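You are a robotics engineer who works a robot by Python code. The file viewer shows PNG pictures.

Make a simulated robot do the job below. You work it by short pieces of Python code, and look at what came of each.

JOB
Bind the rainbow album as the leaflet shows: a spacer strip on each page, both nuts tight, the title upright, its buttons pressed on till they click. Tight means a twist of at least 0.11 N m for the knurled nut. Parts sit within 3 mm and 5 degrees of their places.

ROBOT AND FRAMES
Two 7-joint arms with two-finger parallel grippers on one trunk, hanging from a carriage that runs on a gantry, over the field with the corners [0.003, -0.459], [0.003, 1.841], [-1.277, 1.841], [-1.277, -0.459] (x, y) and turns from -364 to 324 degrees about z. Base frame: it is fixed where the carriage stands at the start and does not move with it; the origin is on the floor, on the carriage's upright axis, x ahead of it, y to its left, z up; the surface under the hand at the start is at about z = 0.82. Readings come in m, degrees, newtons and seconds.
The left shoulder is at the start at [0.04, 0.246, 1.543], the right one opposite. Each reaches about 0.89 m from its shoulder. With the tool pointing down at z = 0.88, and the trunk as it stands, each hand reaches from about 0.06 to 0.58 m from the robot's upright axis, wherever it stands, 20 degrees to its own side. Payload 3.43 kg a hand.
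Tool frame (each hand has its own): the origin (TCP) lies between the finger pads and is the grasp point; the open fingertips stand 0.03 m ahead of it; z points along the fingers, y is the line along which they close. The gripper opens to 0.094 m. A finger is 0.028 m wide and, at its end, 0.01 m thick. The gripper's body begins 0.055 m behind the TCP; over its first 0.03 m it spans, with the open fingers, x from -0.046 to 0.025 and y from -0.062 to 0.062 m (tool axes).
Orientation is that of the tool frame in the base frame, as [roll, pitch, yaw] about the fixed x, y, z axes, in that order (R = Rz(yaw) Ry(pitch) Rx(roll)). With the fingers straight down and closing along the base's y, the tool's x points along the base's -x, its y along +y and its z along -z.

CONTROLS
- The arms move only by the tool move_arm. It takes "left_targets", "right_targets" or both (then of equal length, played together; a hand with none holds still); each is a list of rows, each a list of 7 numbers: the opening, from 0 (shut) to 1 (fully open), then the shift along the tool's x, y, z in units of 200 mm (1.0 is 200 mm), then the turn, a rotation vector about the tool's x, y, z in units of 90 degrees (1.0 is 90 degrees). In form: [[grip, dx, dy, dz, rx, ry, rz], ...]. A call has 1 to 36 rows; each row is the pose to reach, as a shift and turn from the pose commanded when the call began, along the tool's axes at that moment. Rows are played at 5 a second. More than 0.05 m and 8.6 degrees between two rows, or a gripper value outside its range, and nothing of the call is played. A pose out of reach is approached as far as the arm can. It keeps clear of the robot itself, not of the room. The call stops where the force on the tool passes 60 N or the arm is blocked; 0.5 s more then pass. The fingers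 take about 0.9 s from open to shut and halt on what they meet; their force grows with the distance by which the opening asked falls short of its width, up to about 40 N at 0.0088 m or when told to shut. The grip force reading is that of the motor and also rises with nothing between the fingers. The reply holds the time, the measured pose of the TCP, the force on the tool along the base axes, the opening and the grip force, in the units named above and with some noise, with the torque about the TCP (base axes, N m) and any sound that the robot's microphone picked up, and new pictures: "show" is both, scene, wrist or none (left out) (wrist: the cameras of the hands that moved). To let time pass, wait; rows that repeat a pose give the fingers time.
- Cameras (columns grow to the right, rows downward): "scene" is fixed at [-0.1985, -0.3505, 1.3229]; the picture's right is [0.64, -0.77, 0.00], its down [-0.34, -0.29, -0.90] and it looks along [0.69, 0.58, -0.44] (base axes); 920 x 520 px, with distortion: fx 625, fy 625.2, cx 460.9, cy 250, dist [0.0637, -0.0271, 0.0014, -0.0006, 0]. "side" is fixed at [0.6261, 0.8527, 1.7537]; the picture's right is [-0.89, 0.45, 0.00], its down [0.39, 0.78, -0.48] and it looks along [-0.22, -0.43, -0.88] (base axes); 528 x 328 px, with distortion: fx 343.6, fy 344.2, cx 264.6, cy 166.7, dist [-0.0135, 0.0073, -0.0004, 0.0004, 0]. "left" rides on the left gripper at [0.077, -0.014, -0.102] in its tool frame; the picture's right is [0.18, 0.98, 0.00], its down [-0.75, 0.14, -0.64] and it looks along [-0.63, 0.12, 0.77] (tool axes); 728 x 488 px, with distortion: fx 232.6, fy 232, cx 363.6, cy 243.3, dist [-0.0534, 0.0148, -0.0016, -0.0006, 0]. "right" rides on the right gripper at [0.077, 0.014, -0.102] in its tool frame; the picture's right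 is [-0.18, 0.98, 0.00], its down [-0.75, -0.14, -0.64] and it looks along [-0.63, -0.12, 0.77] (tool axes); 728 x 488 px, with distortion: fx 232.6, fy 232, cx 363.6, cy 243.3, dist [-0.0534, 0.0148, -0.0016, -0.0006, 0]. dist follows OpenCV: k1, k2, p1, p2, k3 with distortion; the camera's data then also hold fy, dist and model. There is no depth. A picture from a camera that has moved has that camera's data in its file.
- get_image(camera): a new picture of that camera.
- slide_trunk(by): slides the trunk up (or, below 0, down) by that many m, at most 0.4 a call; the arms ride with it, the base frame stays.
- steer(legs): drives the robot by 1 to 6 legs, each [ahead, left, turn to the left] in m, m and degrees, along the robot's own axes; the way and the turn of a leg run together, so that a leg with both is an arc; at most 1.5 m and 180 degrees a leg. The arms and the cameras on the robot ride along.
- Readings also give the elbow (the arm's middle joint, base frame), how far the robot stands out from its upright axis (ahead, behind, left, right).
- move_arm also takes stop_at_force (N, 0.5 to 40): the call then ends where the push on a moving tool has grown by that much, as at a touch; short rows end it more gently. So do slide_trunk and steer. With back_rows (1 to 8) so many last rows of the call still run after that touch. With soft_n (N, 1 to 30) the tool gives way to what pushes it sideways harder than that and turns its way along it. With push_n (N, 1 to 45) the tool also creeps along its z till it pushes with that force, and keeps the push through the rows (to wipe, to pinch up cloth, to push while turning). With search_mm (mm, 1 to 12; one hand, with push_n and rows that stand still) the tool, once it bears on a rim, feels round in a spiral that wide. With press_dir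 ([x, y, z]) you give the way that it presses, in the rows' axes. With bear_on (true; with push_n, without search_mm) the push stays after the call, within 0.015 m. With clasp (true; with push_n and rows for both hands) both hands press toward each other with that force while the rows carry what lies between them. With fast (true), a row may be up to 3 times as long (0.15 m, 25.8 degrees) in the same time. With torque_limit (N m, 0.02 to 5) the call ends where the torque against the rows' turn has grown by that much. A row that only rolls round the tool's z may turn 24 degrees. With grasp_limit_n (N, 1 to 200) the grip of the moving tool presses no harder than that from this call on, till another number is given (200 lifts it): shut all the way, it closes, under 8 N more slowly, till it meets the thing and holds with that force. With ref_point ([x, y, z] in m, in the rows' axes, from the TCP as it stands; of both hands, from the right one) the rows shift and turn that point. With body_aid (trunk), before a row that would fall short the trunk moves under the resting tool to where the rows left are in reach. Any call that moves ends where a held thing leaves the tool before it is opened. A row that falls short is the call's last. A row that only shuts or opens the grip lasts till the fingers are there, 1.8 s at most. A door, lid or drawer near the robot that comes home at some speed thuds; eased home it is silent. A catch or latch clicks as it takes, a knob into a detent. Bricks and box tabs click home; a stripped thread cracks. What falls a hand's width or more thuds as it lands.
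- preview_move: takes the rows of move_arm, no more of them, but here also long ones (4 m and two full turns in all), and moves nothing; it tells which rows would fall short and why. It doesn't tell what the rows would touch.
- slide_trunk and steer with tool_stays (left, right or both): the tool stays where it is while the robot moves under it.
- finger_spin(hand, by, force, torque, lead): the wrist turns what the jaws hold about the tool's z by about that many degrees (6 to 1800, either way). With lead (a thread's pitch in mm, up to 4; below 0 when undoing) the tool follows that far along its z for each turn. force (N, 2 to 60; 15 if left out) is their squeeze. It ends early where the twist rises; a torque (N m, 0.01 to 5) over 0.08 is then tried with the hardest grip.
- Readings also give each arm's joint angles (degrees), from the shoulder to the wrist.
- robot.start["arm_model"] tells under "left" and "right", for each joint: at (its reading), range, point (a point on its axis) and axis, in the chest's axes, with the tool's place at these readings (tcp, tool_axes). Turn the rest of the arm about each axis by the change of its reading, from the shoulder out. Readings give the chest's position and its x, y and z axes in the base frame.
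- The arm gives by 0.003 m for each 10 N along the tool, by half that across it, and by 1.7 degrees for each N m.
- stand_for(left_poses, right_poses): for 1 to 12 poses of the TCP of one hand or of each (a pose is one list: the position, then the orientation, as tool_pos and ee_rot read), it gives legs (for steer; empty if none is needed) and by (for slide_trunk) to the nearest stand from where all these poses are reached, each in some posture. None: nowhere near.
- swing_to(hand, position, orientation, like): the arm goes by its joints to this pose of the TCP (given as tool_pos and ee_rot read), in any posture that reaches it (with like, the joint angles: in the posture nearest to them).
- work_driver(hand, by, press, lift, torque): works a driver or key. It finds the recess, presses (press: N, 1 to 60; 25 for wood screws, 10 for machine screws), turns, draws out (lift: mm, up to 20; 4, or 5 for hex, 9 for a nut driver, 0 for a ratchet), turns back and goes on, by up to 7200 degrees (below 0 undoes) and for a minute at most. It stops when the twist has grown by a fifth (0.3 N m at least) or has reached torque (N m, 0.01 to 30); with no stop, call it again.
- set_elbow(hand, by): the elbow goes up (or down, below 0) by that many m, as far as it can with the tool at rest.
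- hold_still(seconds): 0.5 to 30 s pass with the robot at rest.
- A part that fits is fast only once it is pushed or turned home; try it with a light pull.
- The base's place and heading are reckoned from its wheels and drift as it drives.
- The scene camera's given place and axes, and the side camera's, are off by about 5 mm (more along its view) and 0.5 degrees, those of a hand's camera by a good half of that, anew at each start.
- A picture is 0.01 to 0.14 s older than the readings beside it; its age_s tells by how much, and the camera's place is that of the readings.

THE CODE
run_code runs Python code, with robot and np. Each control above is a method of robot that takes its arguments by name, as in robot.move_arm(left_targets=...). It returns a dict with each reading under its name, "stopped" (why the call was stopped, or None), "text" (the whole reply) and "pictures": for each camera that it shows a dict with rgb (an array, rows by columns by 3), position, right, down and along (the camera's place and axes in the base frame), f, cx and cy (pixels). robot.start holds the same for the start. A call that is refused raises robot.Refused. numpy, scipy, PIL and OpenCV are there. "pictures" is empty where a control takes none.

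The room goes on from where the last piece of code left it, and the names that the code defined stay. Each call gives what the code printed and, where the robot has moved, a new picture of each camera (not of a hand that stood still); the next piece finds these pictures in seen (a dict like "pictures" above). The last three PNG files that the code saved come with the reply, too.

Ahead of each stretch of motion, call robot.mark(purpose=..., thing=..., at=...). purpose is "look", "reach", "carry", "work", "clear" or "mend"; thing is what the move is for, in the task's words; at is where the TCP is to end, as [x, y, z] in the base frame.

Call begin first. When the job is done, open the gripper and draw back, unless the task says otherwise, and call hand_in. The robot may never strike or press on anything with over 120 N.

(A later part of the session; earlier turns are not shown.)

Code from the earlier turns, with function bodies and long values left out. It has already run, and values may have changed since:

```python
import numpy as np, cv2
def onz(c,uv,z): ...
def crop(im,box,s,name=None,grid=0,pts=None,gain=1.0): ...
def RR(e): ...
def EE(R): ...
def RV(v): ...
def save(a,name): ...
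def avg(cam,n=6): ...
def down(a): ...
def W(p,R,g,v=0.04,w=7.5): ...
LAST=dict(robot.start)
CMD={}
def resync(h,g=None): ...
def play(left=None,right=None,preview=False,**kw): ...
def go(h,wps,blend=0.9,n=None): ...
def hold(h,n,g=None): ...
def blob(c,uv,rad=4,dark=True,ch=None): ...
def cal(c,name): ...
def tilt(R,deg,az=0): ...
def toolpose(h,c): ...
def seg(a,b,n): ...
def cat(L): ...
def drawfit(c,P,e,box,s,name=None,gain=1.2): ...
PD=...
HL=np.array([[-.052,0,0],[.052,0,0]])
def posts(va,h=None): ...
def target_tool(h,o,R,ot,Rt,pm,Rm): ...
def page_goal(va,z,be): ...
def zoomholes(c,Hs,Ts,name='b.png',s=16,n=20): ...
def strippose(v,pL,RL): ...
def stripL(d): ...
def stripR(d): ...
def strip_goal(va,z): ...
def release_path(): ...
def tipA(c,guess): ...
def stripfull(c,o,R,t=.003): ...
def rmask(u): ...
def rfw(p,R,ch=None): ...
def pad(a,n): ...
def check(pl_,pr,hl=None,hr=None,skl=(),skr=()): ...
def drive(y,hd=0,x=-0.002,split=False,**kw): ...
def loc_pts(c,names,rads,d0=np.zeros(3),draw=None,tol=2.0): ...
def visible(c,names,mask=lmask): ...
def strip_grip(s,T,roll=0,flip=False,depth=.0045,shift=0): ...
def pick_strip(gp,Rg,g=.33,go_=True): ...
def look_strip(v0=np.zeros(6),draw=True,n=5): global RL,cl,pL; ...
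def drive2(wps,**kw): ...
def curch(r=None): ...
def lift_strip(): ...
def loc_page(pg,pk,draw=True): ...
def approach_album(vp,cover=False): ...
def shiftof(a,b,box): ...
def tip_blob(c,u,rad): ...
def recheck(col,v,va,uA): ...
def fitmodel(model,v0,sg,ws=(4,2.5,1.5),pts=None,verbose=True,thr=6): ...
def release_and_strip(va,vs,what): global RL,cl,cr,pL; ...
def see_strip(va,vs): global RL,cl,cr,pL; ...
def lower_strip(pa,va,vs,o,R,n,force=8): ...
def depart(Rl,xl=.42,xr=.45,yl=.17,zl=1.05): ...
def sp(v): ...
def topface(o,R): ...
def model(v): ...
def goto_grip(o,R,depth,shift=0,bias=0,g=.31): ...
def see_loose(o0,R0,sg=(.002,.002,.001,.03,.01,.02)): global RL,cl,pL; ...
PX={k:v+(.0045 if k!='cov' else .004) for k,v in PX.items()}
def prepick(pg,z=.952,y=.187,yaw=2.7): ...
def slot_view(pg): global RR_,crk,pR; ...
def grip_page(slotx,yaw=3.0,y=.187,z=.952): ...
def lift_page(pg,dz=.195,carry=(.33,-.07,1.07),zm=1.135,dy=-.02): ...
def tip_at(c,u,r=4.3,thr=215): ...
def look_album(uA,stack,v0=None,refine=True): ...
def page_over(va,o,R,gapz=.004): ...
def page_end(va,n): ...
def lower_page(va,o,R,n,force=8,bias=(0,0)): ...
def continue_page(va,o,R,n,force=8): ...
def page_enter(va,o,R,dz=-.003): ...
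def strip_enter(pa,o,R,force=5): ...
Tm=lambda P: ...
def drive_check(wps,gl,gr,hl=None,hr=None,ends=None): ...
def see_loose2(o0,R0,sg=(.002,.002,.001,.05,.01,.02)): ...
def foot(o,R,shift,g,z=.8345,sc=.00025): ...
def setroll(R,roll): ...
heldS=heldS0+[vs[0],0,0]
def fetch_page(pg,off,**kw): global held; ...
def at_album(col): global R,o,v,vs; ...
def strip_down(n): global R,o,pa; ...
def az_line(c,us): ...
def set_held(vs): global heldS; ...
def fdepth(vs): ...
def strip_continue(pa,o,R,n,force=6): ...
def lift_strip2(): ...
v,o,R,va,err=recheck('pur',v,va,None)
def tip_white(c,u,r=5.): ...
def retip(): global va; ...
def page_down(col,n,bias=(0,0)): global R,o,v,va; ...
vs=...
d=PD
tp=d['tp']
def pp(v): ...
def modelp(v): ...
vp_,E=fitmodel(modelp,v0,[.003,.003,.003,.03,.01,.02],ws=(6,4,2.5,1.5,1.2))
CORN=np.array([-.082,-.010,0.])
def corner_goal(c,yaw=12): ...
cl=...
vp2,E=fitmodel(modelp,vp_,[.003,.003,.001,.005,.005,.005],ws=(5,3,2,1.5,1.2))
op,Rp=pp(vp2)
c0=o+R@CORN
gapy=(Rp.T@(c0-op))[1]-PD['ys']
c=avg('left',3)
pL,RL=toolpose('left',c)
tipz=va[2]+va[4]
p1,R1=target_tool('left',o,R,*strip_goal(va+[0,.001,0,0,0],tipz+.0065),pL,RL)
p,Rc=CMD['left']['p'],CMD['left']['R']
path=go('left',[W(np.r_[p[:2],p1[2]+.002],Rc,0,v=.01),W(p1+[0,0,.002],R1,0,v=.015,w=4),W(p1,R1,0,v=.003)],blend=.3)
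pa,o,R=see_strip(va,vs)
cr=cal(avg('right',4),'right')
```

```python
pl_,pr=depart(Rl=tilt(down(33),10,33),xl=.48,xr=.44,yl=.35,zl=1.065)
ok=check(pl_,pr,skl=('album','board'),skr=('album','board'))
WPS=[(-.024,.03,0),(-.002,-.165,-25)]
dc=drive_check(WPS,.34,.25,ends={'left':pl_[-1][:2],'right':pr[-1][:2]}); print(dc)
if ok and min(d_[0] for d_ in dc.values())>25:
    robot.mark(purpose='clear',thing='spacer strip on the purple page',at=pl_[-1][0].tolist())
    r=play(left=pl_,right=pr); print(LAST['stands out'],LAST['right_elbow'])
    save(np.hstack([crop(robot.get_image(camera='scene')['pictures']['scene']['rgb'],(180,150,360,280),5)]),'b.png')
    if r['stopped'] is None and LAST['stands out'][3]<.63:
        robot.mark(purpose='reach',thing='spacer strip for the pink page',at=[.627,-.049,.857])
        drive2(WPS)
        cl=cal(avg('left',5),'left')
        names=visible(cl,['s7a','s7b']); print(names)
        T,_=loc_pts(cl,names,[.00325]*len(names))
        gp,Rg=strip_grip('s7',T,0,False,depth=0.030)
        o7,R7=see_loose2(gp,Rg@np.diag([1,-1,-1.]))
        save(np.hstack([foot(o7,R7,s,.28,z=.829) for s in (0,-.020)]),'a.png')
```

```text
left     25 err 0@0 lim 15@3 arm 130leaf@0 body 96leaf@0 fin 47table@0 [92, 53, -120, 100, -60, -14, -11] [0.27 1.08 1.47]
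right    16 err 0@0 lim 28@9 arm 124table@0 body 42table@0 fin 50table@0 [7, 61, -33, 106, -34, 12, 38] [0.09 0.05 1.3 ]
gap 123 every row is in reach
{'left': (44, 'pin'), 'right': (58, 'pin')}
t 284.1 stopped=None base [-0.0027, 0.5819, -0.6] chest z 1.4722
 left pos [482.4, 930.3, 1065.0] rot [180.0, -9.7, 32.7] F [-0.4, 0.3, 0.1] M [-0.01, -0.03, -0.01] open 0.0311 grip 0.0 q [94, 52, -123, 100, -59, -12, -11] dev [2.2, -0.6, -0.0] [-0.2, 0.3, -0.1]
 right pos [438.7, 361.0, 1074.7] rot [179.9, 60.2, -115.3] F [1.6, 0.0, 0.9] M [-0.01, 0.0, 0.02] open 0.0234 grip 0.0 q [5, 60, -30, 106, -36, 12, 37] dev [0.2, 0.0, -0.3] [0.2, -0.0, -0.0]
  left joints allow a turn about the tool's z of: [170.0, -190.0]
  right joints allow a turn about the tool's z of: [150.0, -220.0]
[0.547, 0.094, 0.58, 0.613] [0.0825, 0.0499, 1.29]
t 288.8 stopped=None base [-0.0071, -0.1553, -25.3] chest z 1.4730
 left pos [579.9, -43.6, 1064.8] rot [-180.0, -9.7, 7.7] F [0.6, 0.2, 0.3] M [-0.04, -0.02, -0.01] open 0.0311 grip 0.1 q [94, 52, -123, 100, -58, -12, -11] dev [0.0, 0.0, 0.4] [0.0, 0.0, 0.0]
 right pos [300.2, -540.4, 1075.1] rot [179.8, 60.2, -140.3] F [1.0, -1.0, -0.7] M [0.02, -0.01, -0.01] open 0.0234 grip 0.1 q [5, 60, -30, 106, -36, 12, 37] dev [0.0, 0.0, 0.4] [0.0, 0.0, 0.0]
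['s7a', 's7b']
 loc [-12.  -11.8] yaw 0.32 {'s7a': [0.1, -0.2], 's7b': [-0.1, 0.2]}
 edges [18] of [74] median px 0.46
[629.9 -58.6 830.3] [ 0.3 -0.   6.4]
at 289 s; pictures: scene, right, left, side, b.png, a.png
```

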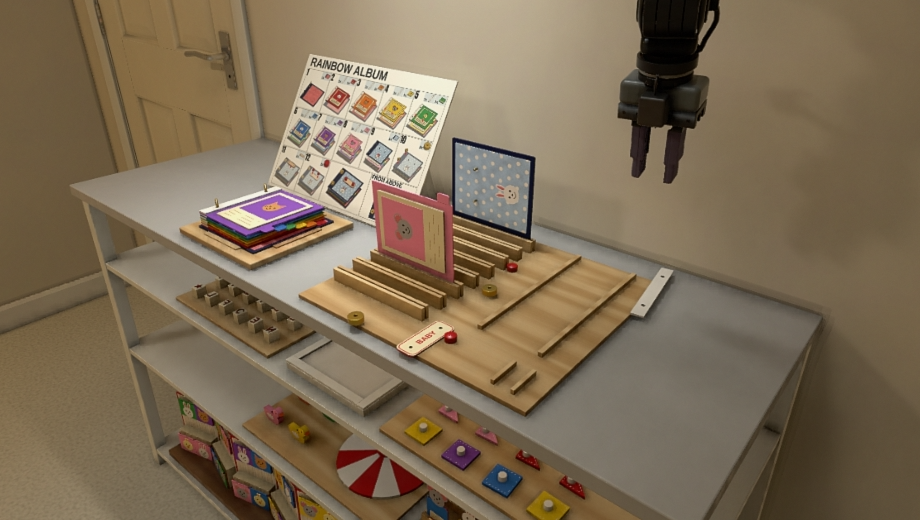

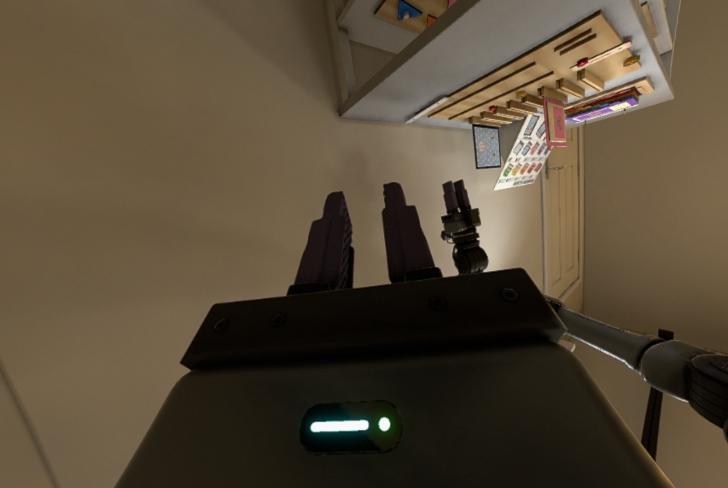

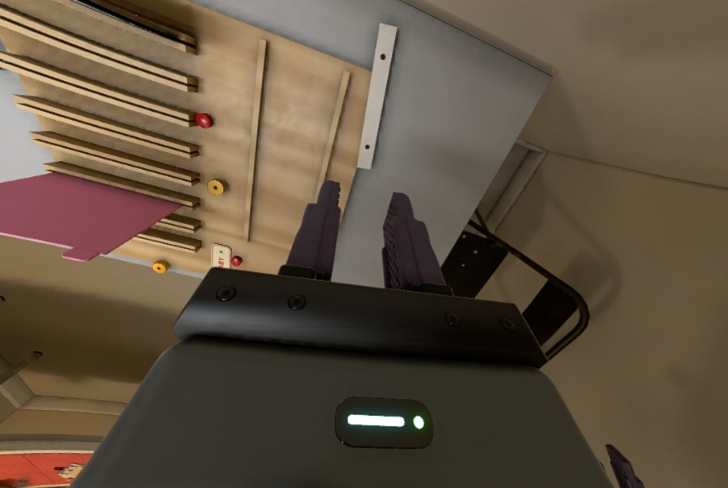

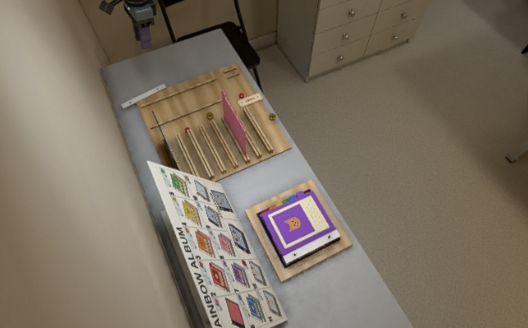

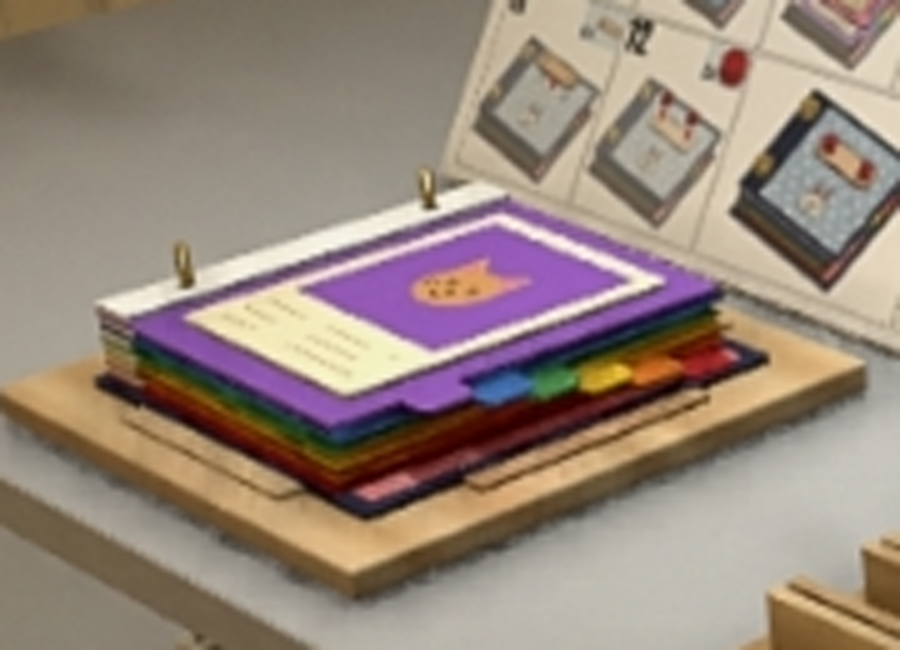

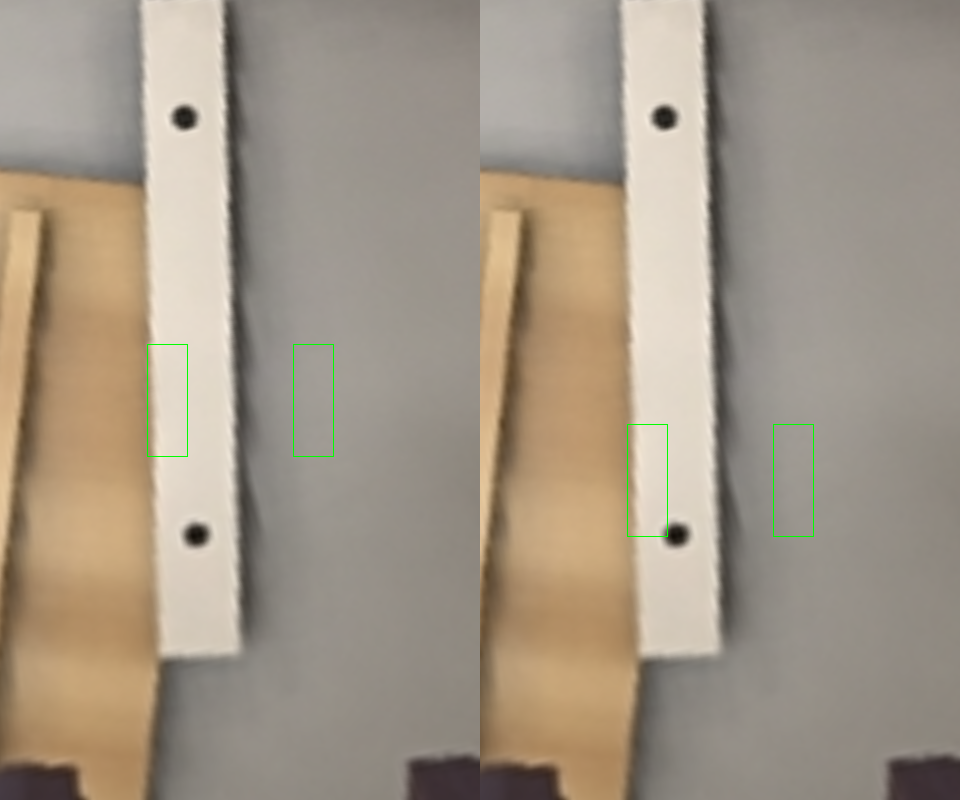

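```python
ua=blob(cl,np.array([383,57.]),2.6); ub=blob(cl,np.array([367,147.]),2.3); a,b=onz(cl,np.array([ua,ub]),.8302); print(a,b,np.linalg.norm(a-b))
az=np.degrees(np.arctan2(*(a-b)[1::-1]))
o7,R7=see_loose2((a+b)/2,RV([0,0,az]))
save(np.hstack([foot(o7,R7,s,.28,z=.829) for s in (0,-.020)]),'a.png')
print('tray edge',np.round(onz(cl,np.array([[355.5,170],[341,222.]]),.827),4))
```

```text
[ 0.6984 -0.0369  0.8302] [ 0.5954 -0.0513  0.8302] 0.10401028578695318
 edges [74] of [74] median px 0.13
[646.8 -44.2 830.9] [-1.2 -0.1  8. ]
tray edge [[ 0.5587 -0.0459  0.827 ]
 [ 0.4705 -0.0479  0.827 ]]
at 289 s; pictures: a.png
```

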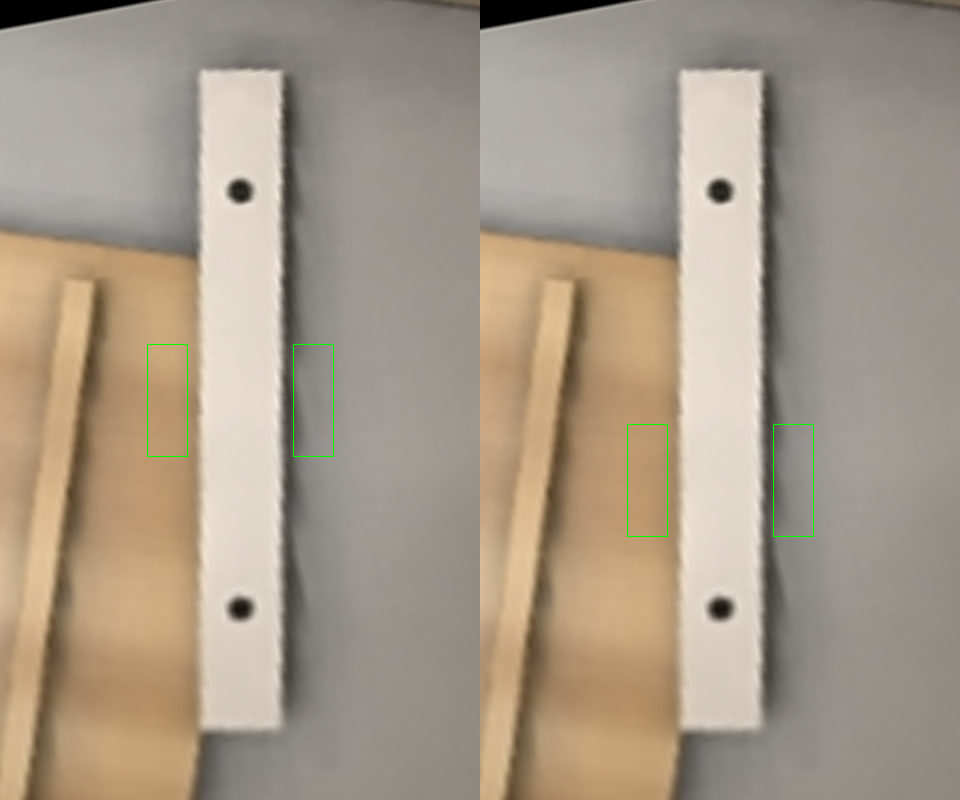

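```python
Rh=RR([1.5,0,EE(R7)[2]]); Rg=Rh@np.diag([1,-1,-1.]); gp=o7+R7[:,0]*-.016+Rh[:,2]*(.030-.003); up=-Rg[:,2]
p1=go('left',[W(gp+up*.08+[-.01,0,0],Rg,.29),W(gp+up*.016,Rg,.29,v=.022)],blend=.7)
if check(p1+[(gp,Rg,.29)],None,skl=('tray','table')):
    play(left=p1); o7,R7=see_loose(o7,setroll(R7,0),sg=(.003,.003,.001,.01,.005,.02))
```

```text
left     9 err 0@0 lim 26@0 arm 68wall@7 body 19wall@6 fin 106wall@7 [61, 26, -113, 38, -48, 8, -36] [0.44 0.05 1.31]
gap 465 every row is in reach
t 292.0 stopped=None base [-0.007, -0.1558, -25.3] chest z 1.4730
 left pos [631.2, -45.7, 875.2] rot [-178.8, 0.1, 8.1] F [0.2, 0.4, -0.2] M [0.0, 0.0, -0.01] open 0.0277 grip 0.0 q [67, 28, -124, 47, -44, 11, -27] dev [0.0, 1.8, 1.3] [-0.3, 0.1, 0.1]
  left joints allow a turn about the tool's z of: [160.0, -360.0]
 edges [58] of [74] median px 0.12
 strip [647.7 -43.2 830.5] [-0.1 -0.3  8. ] in tool [15.   0.7 41.8]
at 292 s; pictures: scene, left, side, a.png
```

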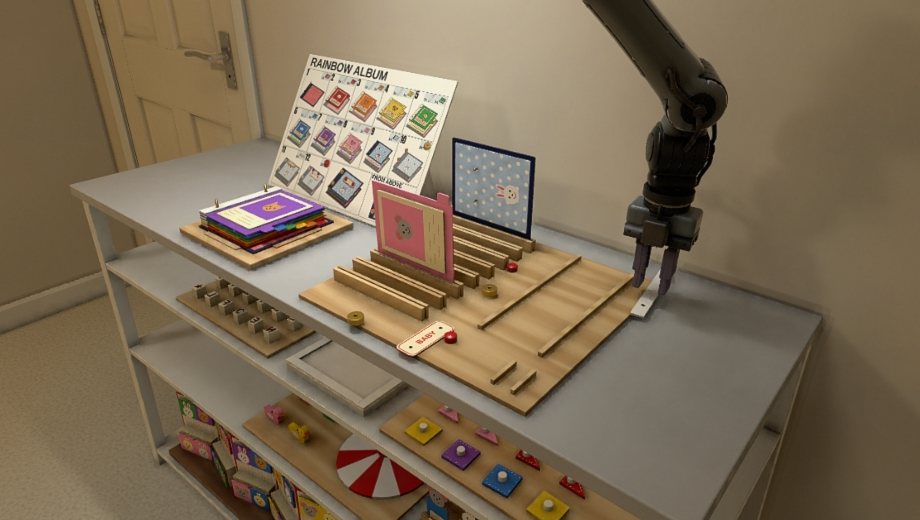

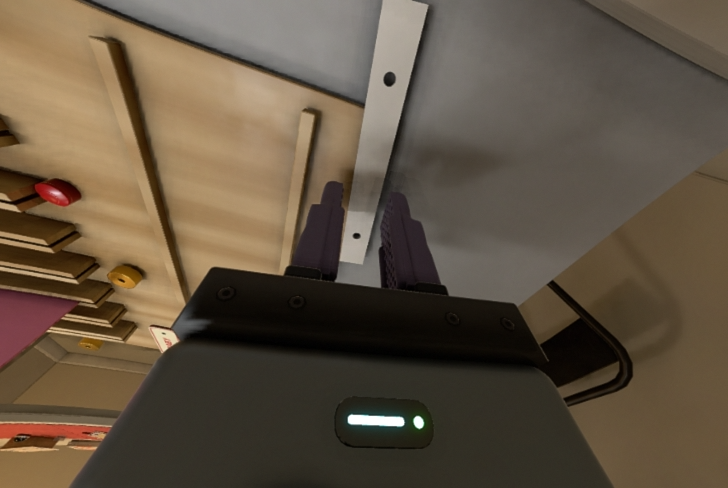

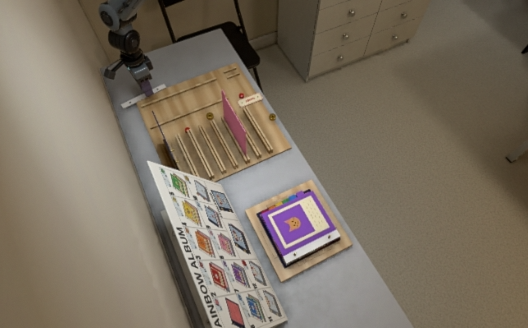

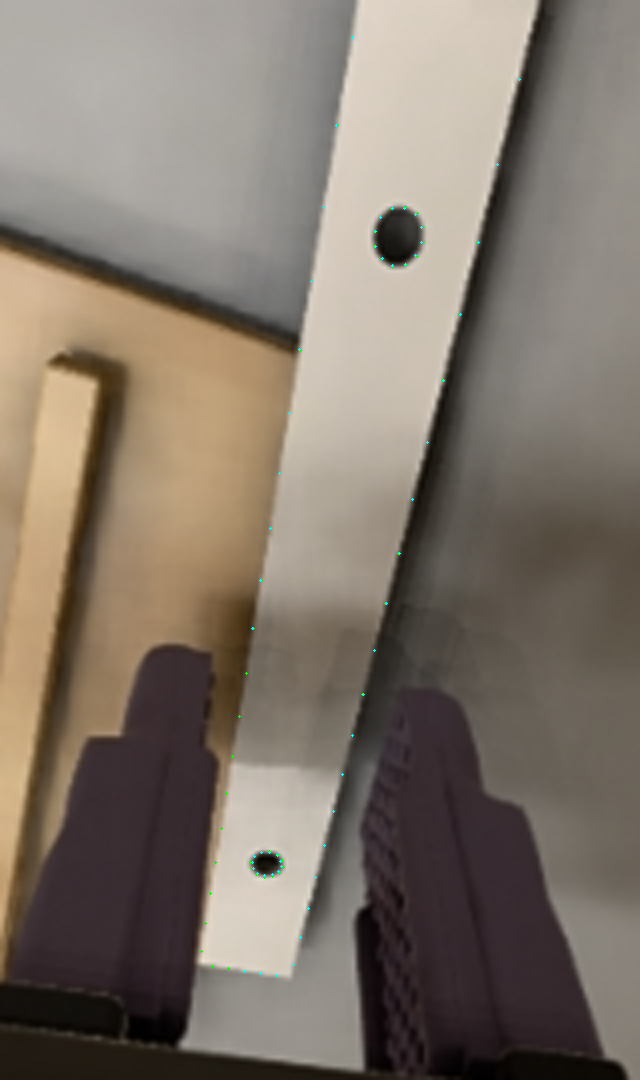

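```python
Rh=RR([1.2,-.1,EE(R7)[2]])
r=goto_grip(o7+R7[:,0]*-.016,Rh,.0038,bias=-.0007,g=.29)
cl=cal(avg('left',4),'left'); oo,RR7=see_loose(o7,R7,sg=(.002,.002,.002,.01,.005,.02))
rel=RL.T@(oo-pL); print('depth',.030-rel[2])
if .030-rel[2]>.002:
    r=play(left=hold('left',1,.10),grasp_limit_n=18)
    if r['left_opening']>.017: vs=look_strip(np.array([.016,-.0006,.0015,0,0,0]))
```

```text
t 293.2 stopped=None base [-0.007, -0.1558, -25.3] chest z 1.4730
 left pos [631.1, -45.7, 858.0] rot [-178.6, -0.5, 8.0] F [0.5, 0.3, 0.3] M [-0.01, 0.02, 0.0] open 0.0277 grip 0.1 q [65, 26, -124, 42, -43, 13, -28] dev [1.0, 2.3, -0.1] [-0.0, -0.3, -0.0]
  left joints allow a turn about the tool's z of: [160.0, -360.0]
 edges [51] of [74] median px 0.13
 strip [647.1 -42.4 831.2] [-0.2 -0.3  8.1] in tool [15.  -0.3 26.4]
depth 0.003558022190116236
t 294.3 stopped=None base [-0.007, -0.1558, -25.3] chest z 1.4730
 left pos [631.0, -45.7, 857.9] rot [-178.6, -0.5, 8.0] F [0.8, 0.6, -0.1] M [-0.04, 0.03, 0.01] open 0.0191 grip 14.5 q [65, 26, -124, 42, -43, 13, -28] dev [0.9, 2.3, -0.2] [-0.0, -0.3, -0.0]
  left_mean force: [-0.3, -0.02, 0.17]
  right_mean force: [-0.07, -0.07, -0.03]
  left joints allow a turn about the tool's z of: [160.0, -360.0]
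 edges [60] of [69] median px 0.13
 strip in hand [15.1 -0.6  0.9] [-2.63 -0.04  0.23]
at 294 s; pictures: scene, left, side, a.png
```

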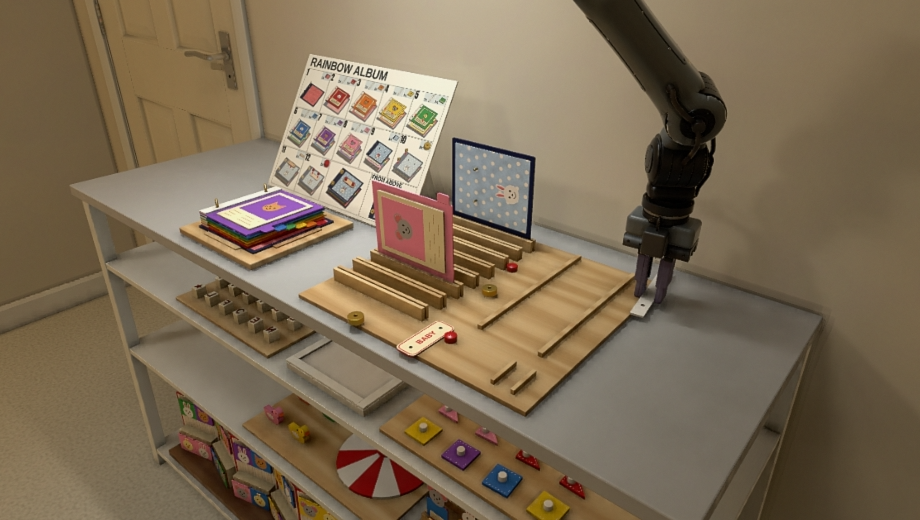

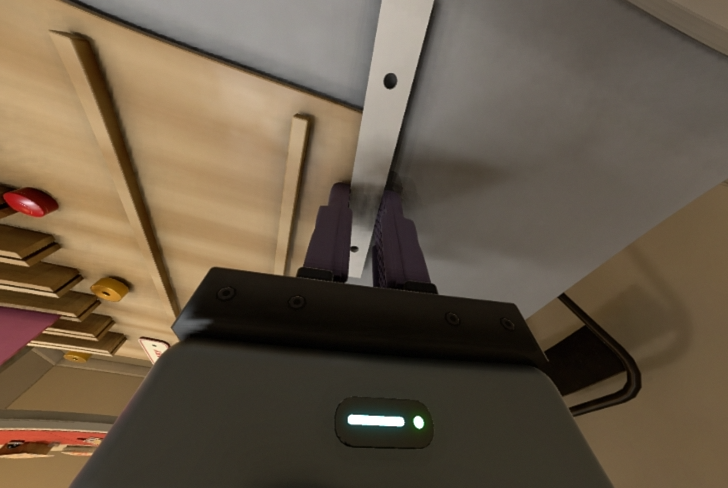

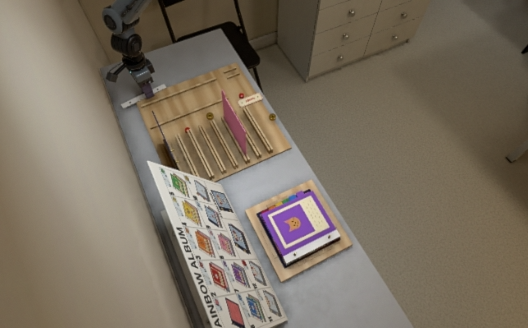

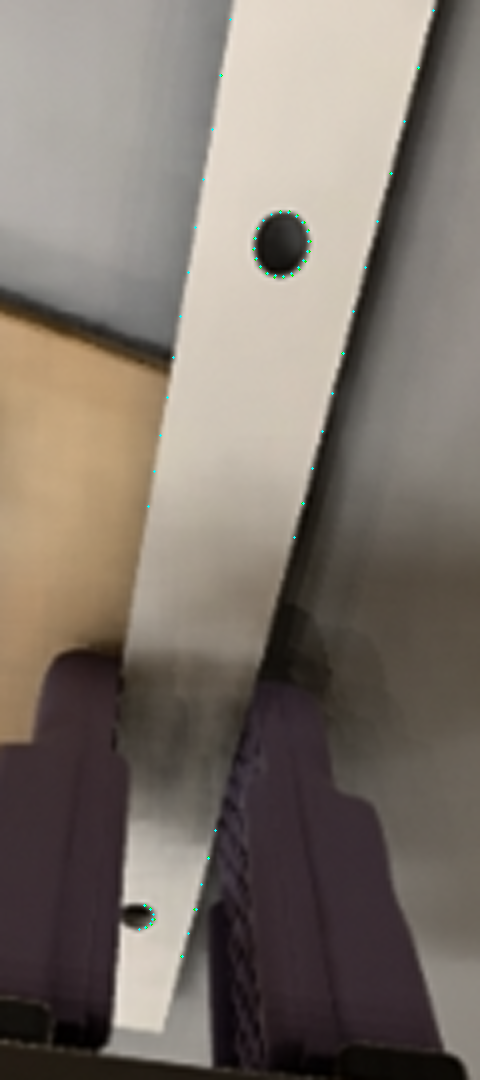

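```python
set_held(vs); print(fdepth(vs))
path=lift_strip2(); ok=check(path,None,heldS,skl=('tray','table'))
WPS=[(-.032,-.05,0),(-.002,.11,25)]
dc=drive_check(WPS,0.2,.25,hl=heldS,ends={'left':path[-1][:2],'right':(CMD['right']['p'],CMD['right']['R'])}); print(dc)
if ok and min(d_[0] for d_ in dc.values())>15:
    robot.mark(purpose='carry',thing='spacer strip for the pink page',at=path[-1][0].tolist())
    r=play(left=path); vs=look_strip(vs)
    if r['stopped'] is None and abs(vs[0]-.0151)<.002 and LAST['left_opening']>.017 and fdepth(vs)>.0022:
        robot.mark(purpose='reach',thing='pink page',at=[PX['pin'],.187,.952])
        drive2(WPS)
        pk=prepick('pin'); slot_view('pin')
```

```text
0.0036429017222941685
left     25 err 0@0 lim 11@24 arm 72wall@0 body 22wall@0 fin 111wall@0 held 29wall@0 [78, 39, -105, 112, -71, -22, 161] [0.47 0.1  1.41]
gap 301 every row is in reach
{'left': (42, 'pin'), 'right': (88, 'pin')}
t 299.7 stopped=None base [-0.007, -0.1558, -25.3] chest z 1.4719
 left pos [436.3, -174.0, 1054.0] rot [179.9, 6.0, 154.7] F [-0.9, 0.2, 0.5] M [0.02, 0.01, 0.0] open 0.0191 grip 14.6 q [75, 39, -100, 112, -74, -24, 160] dev [0.9, -0.2, -1.0] [0.1, -0.0, -0.1]
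  left joints allow a turn about the tool's z of: [340.0, -10.0]
 edges [58] of [69] median px 0.11
 strip in hand [15.  -0.4  2.4] [-1.09  1.52  0.08]
at 300 s; pictures: scene, left, side, a.png
```

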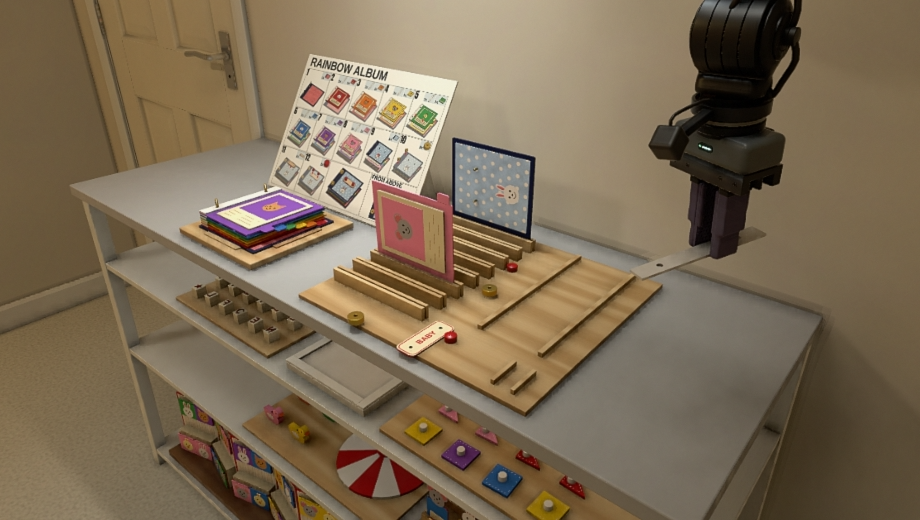

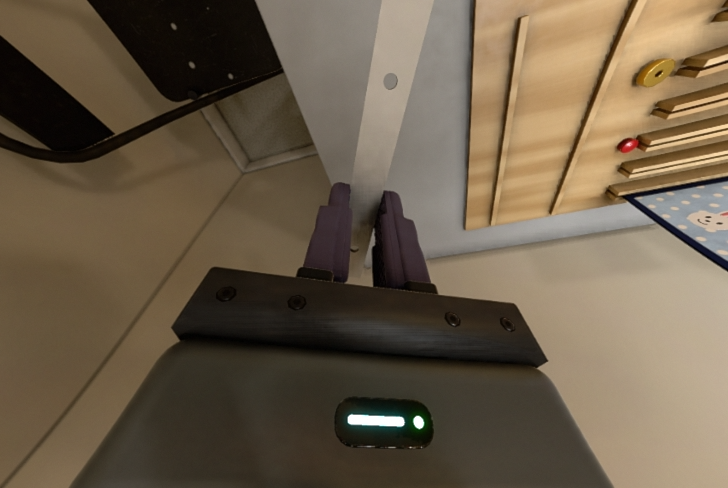

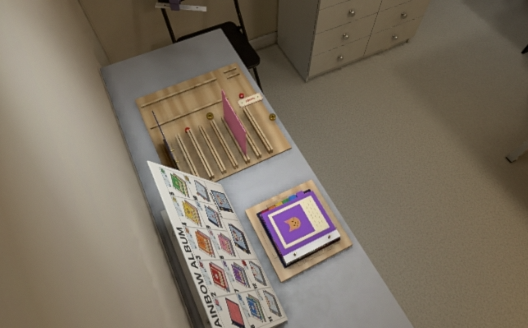

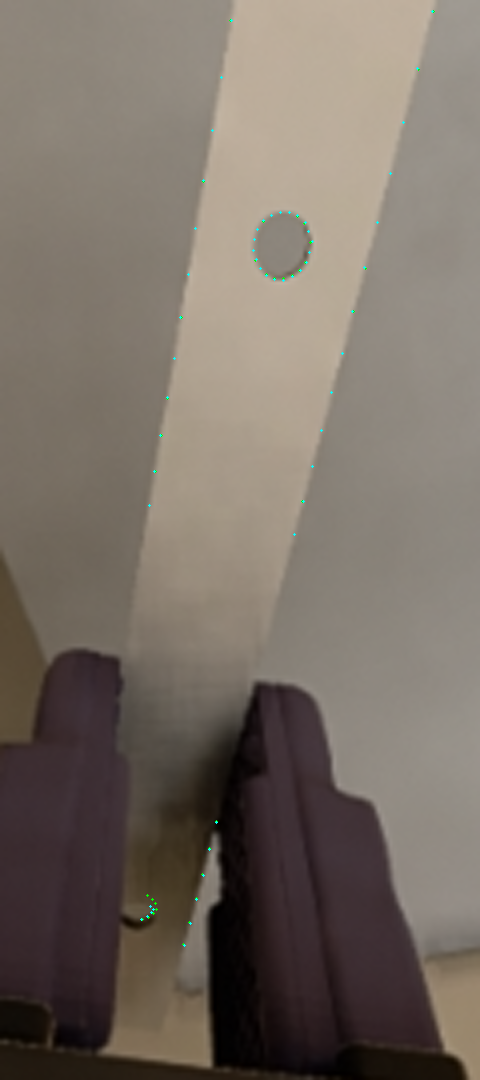

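```python
vs=np.array([.0151,-.0006,.0009,np.radians(-1.3),np.radians(-.04),np.radians(.23)])
robot.mark(purpose='reach',thing='pink page',at=[PX['pin'],.187,.952])
drive2(WPS)
pk=prepick('pin'); slot_view('pin')
```

```text
t 302.9 stopped=None base [-0.0045, 0.1144, 25.5] chest z 1.4730
 left pos [289.3, 441.2, 1054.2] rot [180.0, 6.0, -154.9] F [-0.6, -0.4, -0.2] M [-0.05, 0.01, 0.01] open 0.0191 grip 15.1 q [75, 39, -100, 112, -74, -24, 160] dev [0.0, 0.0, 0.4] [0.0, 0.0, 0.0]
 right pos [486.9, 100.3, 1074.8] rot [179.9, 60.1, -89.8] F [0.5, 0.2, 0.6] M [0.02, -0.01, 0.0] open 0.0234 grip 0.1 q [5, 60, -30, 106, -36, 12, 37] dev [0.0, 0.0, 0.4] [0.0, 0.0, 0.0]
right    6 err 0@0 lim 39@0 arm 166pin@5 body 84pin@5 fin 10pin@5 [6, 49, -39, 96, -33, 10, 24] [ 0.28 -0.29  1.24]
gap 279 every row is in reach
t 304.6 stopped=None base [-0.0045, 0.1148, 25.5] chest z 1.4730
 right pos [439.8, 140.8, 979.8] rot [179.8, 60.3, -87.5] F [-0.5, -0.4, -0.1] M [-0.01, -0.01, 0.01] open 0.0234 grip 0.1 q [6, 48, -38, 96, -34, 10, 24] dev [-0.7, 1.4, 0.3] [0.3, 0.1, -0.0]
  right joints allow a turn about the tool's z of: [170.0, -210.0]
centre x 0.4393 tool x 0.44108659486913226
at 305 s; pictures: scene, right, left, side, a.png
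```

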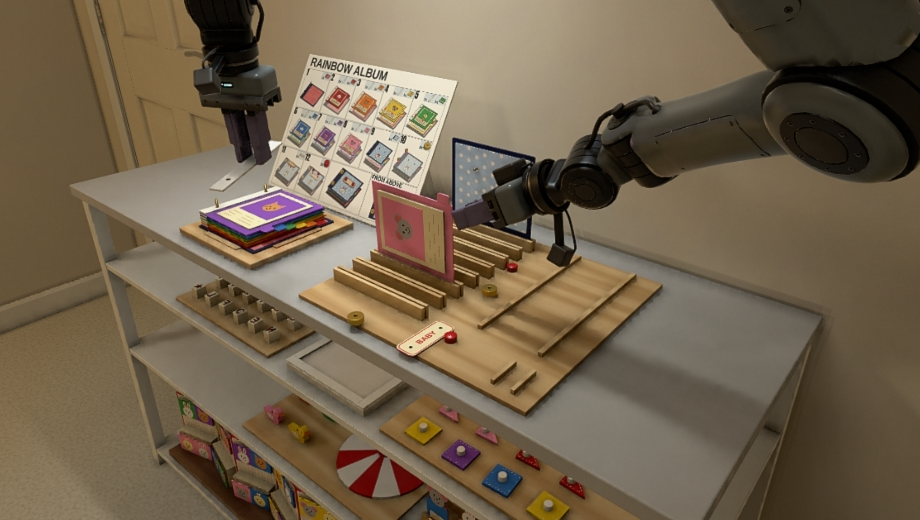

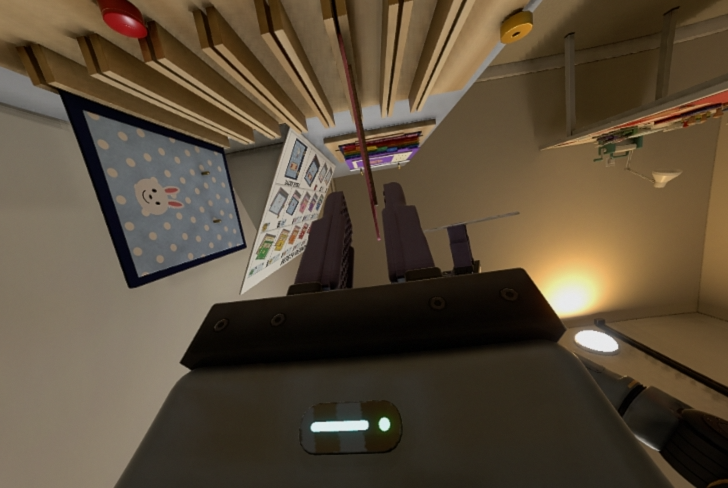

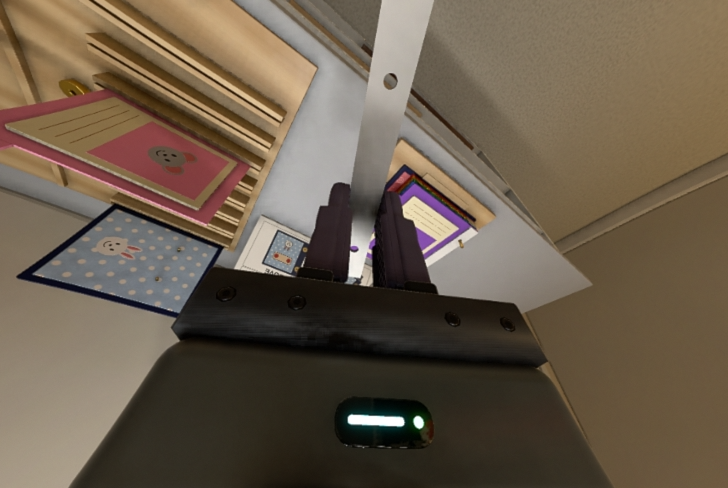

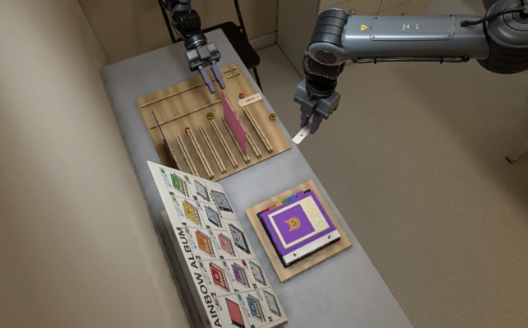

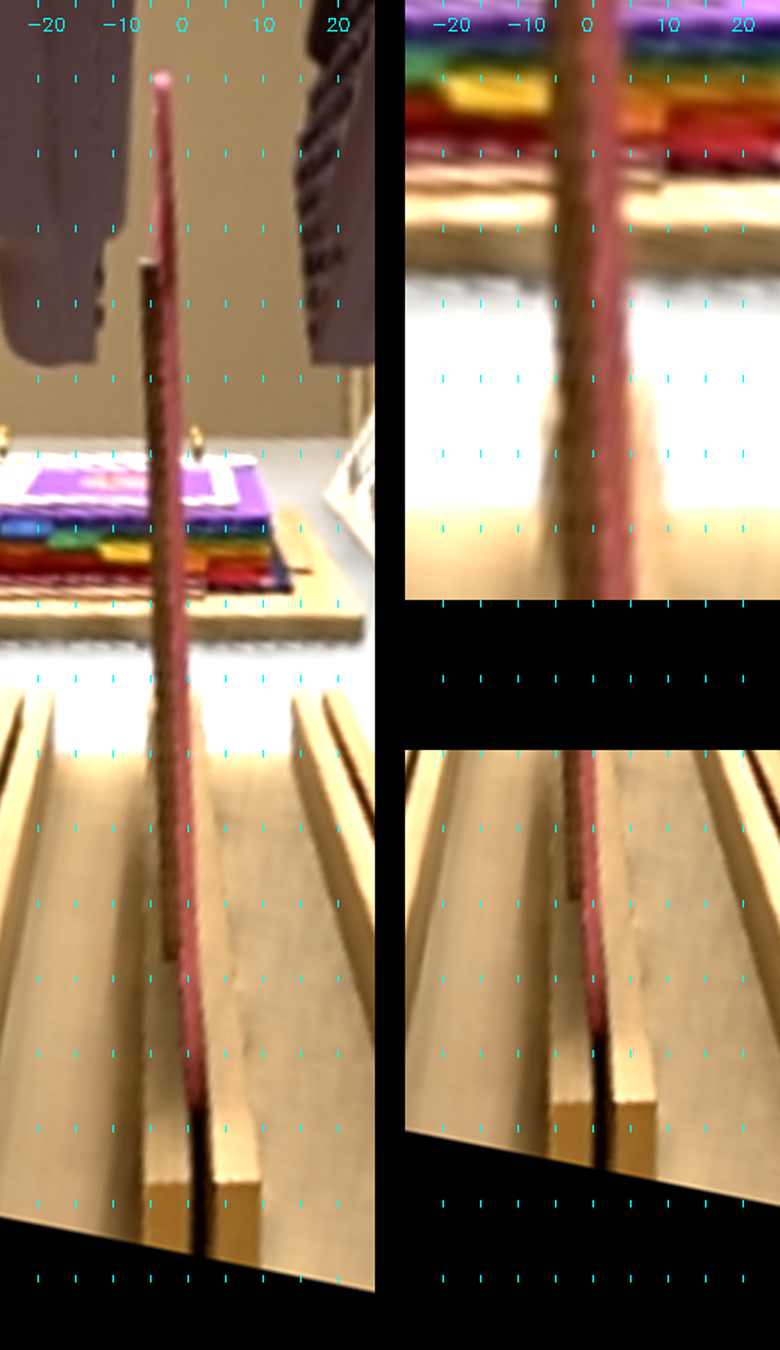

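```python
cl_cov=cal(avg('left',8),'left'); cr_cov=crk; sc_cov=avg('scene',8)
done=fetch_page('pin',.0013,dz=.14,zm=1.10,dy=-.03)
if done: at_album('pin')
```

```text
t 306.4 stopped=None base [-0.0045, 0.1148, 25.5] chest z 1.4730
 right pos [439.6, 187.6, 952.7] rot [179.9, 60.1, -86.8] F [0.1, -0.4, 0.3] M [-0.05, 0.07, 0.02] open 0.0054 grip 40.6 q [10, 40, -42, 88, -34, 8, 21] dev [0.3, 1.7, 0.6] [0.1, 0.1, 0.3]
  right joints allow a turn about the tool's z of: [180.0, -240.0]
right    21 err 0@0 lim 26@12 arm 197cov@0 body 145cov@0 fin 181cov@0 held 113leaf@0 [-34, 21, -28, 115, 5, 14, 84] [ 0.04 -0.26  1.19]
gap 77 every row is in reach
True 21
t 310.9 stopped=None base [-0.0045, 0.1148, 25.5] chest z 1.4734
 right pos [323.0, 189.8, 1071.3] rot [90.6, 6.5, 145.5] F [-0.4, 0.1, -0.6] M [-0.06, 0.04, 0.02] open 0.0051 grip 40.0 q [-36, 18, -24, 116, 0, 14, 82] dev [-1.2, -0.4, 1.3] [0.1, 0.0, 0.2]
  right joints allow a turn about the tool's z of: [100.0, -270.0]
t 314.0 stopped=None base [-0.0047, 0.5824, 0.2] chest z 1.4726
 left pos [401.5, 755.3, 1054.5] rot [180.0, 6.1, 180.0] F [0.1, 0.8, -1.6] M [-0.02, 0.01, 0.01] open 0.0191 grip 15.1 q [75, 39, -100, 111, -74, -24, 160] dev [0.0, 0.0, 0.4] [0.0, 0.0, 0.0]
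 right pos [326.3, 515.0, 1069.9] rot [90.7, 6.4, 120.3] F [0.2, 0.1, -1.0] M [-0.01, 0.03, 0.01] open 0.0051 grip 39.8 q [-36, 18, -24, 116, 0, 14, 82] dev [0.0, 0.0, 0.4] [0.0, 0.0, 0.0]
left     7 err 0@0 lim 12@0 arm 194leaf@6 body 149leaf@6 fin 86album@6 held 86album@6 [66, 31, -104, 92, -64, -21, 148] [0.31 0.98 1.34]
right    7 err 0@0 lim 31@0 arm 89table@6 body 28board@6 fin 54album@6 held 54album@6 [-23, 10, -31, 78, 3, 35, 81] [-0.07  0.29  1.15]
gap 66 every row is in reach
t 316.8 stopped=None base [-0.0046, 0.5828, 0.2] chest z 1.4724
 left pos [409.4, 740.7, 952.1] rot [179.9, -0.3, 179.7] F [0.1, 0.2, -0.8] M [0.01, 0.0, 0.02] open 0.0191 grip 14.8 q [66, 31, -103, 91, -64, -21, 148] dev [0.4, -1.3, 1.1] [0.1, 0.3, -0.1]
 right pos [323.6, 541.5, 910.5] rot [91.2, 7.1, 119.8] F [-0.3, -0.4, -0.6] M [-0.03, 0.03, -0.01] open 0.0051 grip 40.2 q [-24, 8, -28, 78, -1, 35, 78] dev [0.1, -0.2, 0.5] [-0.1, 0.2, -0.0]
  left joints allow a turn about the tool's z of: [340.0, -30.0]
  right joints allow a turn about the tool's z of: [120.0, -300.0]
 edges [136, 30] of [144, 34] median px 0.18
 grip [ 4.6 -1.8  0.7] [-0.64  2.42 -0.22] [ 1.1 -0.5 -0.6] holes [[355.14, 655.32, 896.08], [459.14, 654.57, 896.4]] rpy [-7.31 -0.18 -0.42]
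[286.6857  77.9374]
at 317 s; pictures: scene, right, left, side, a.png, c.png
```

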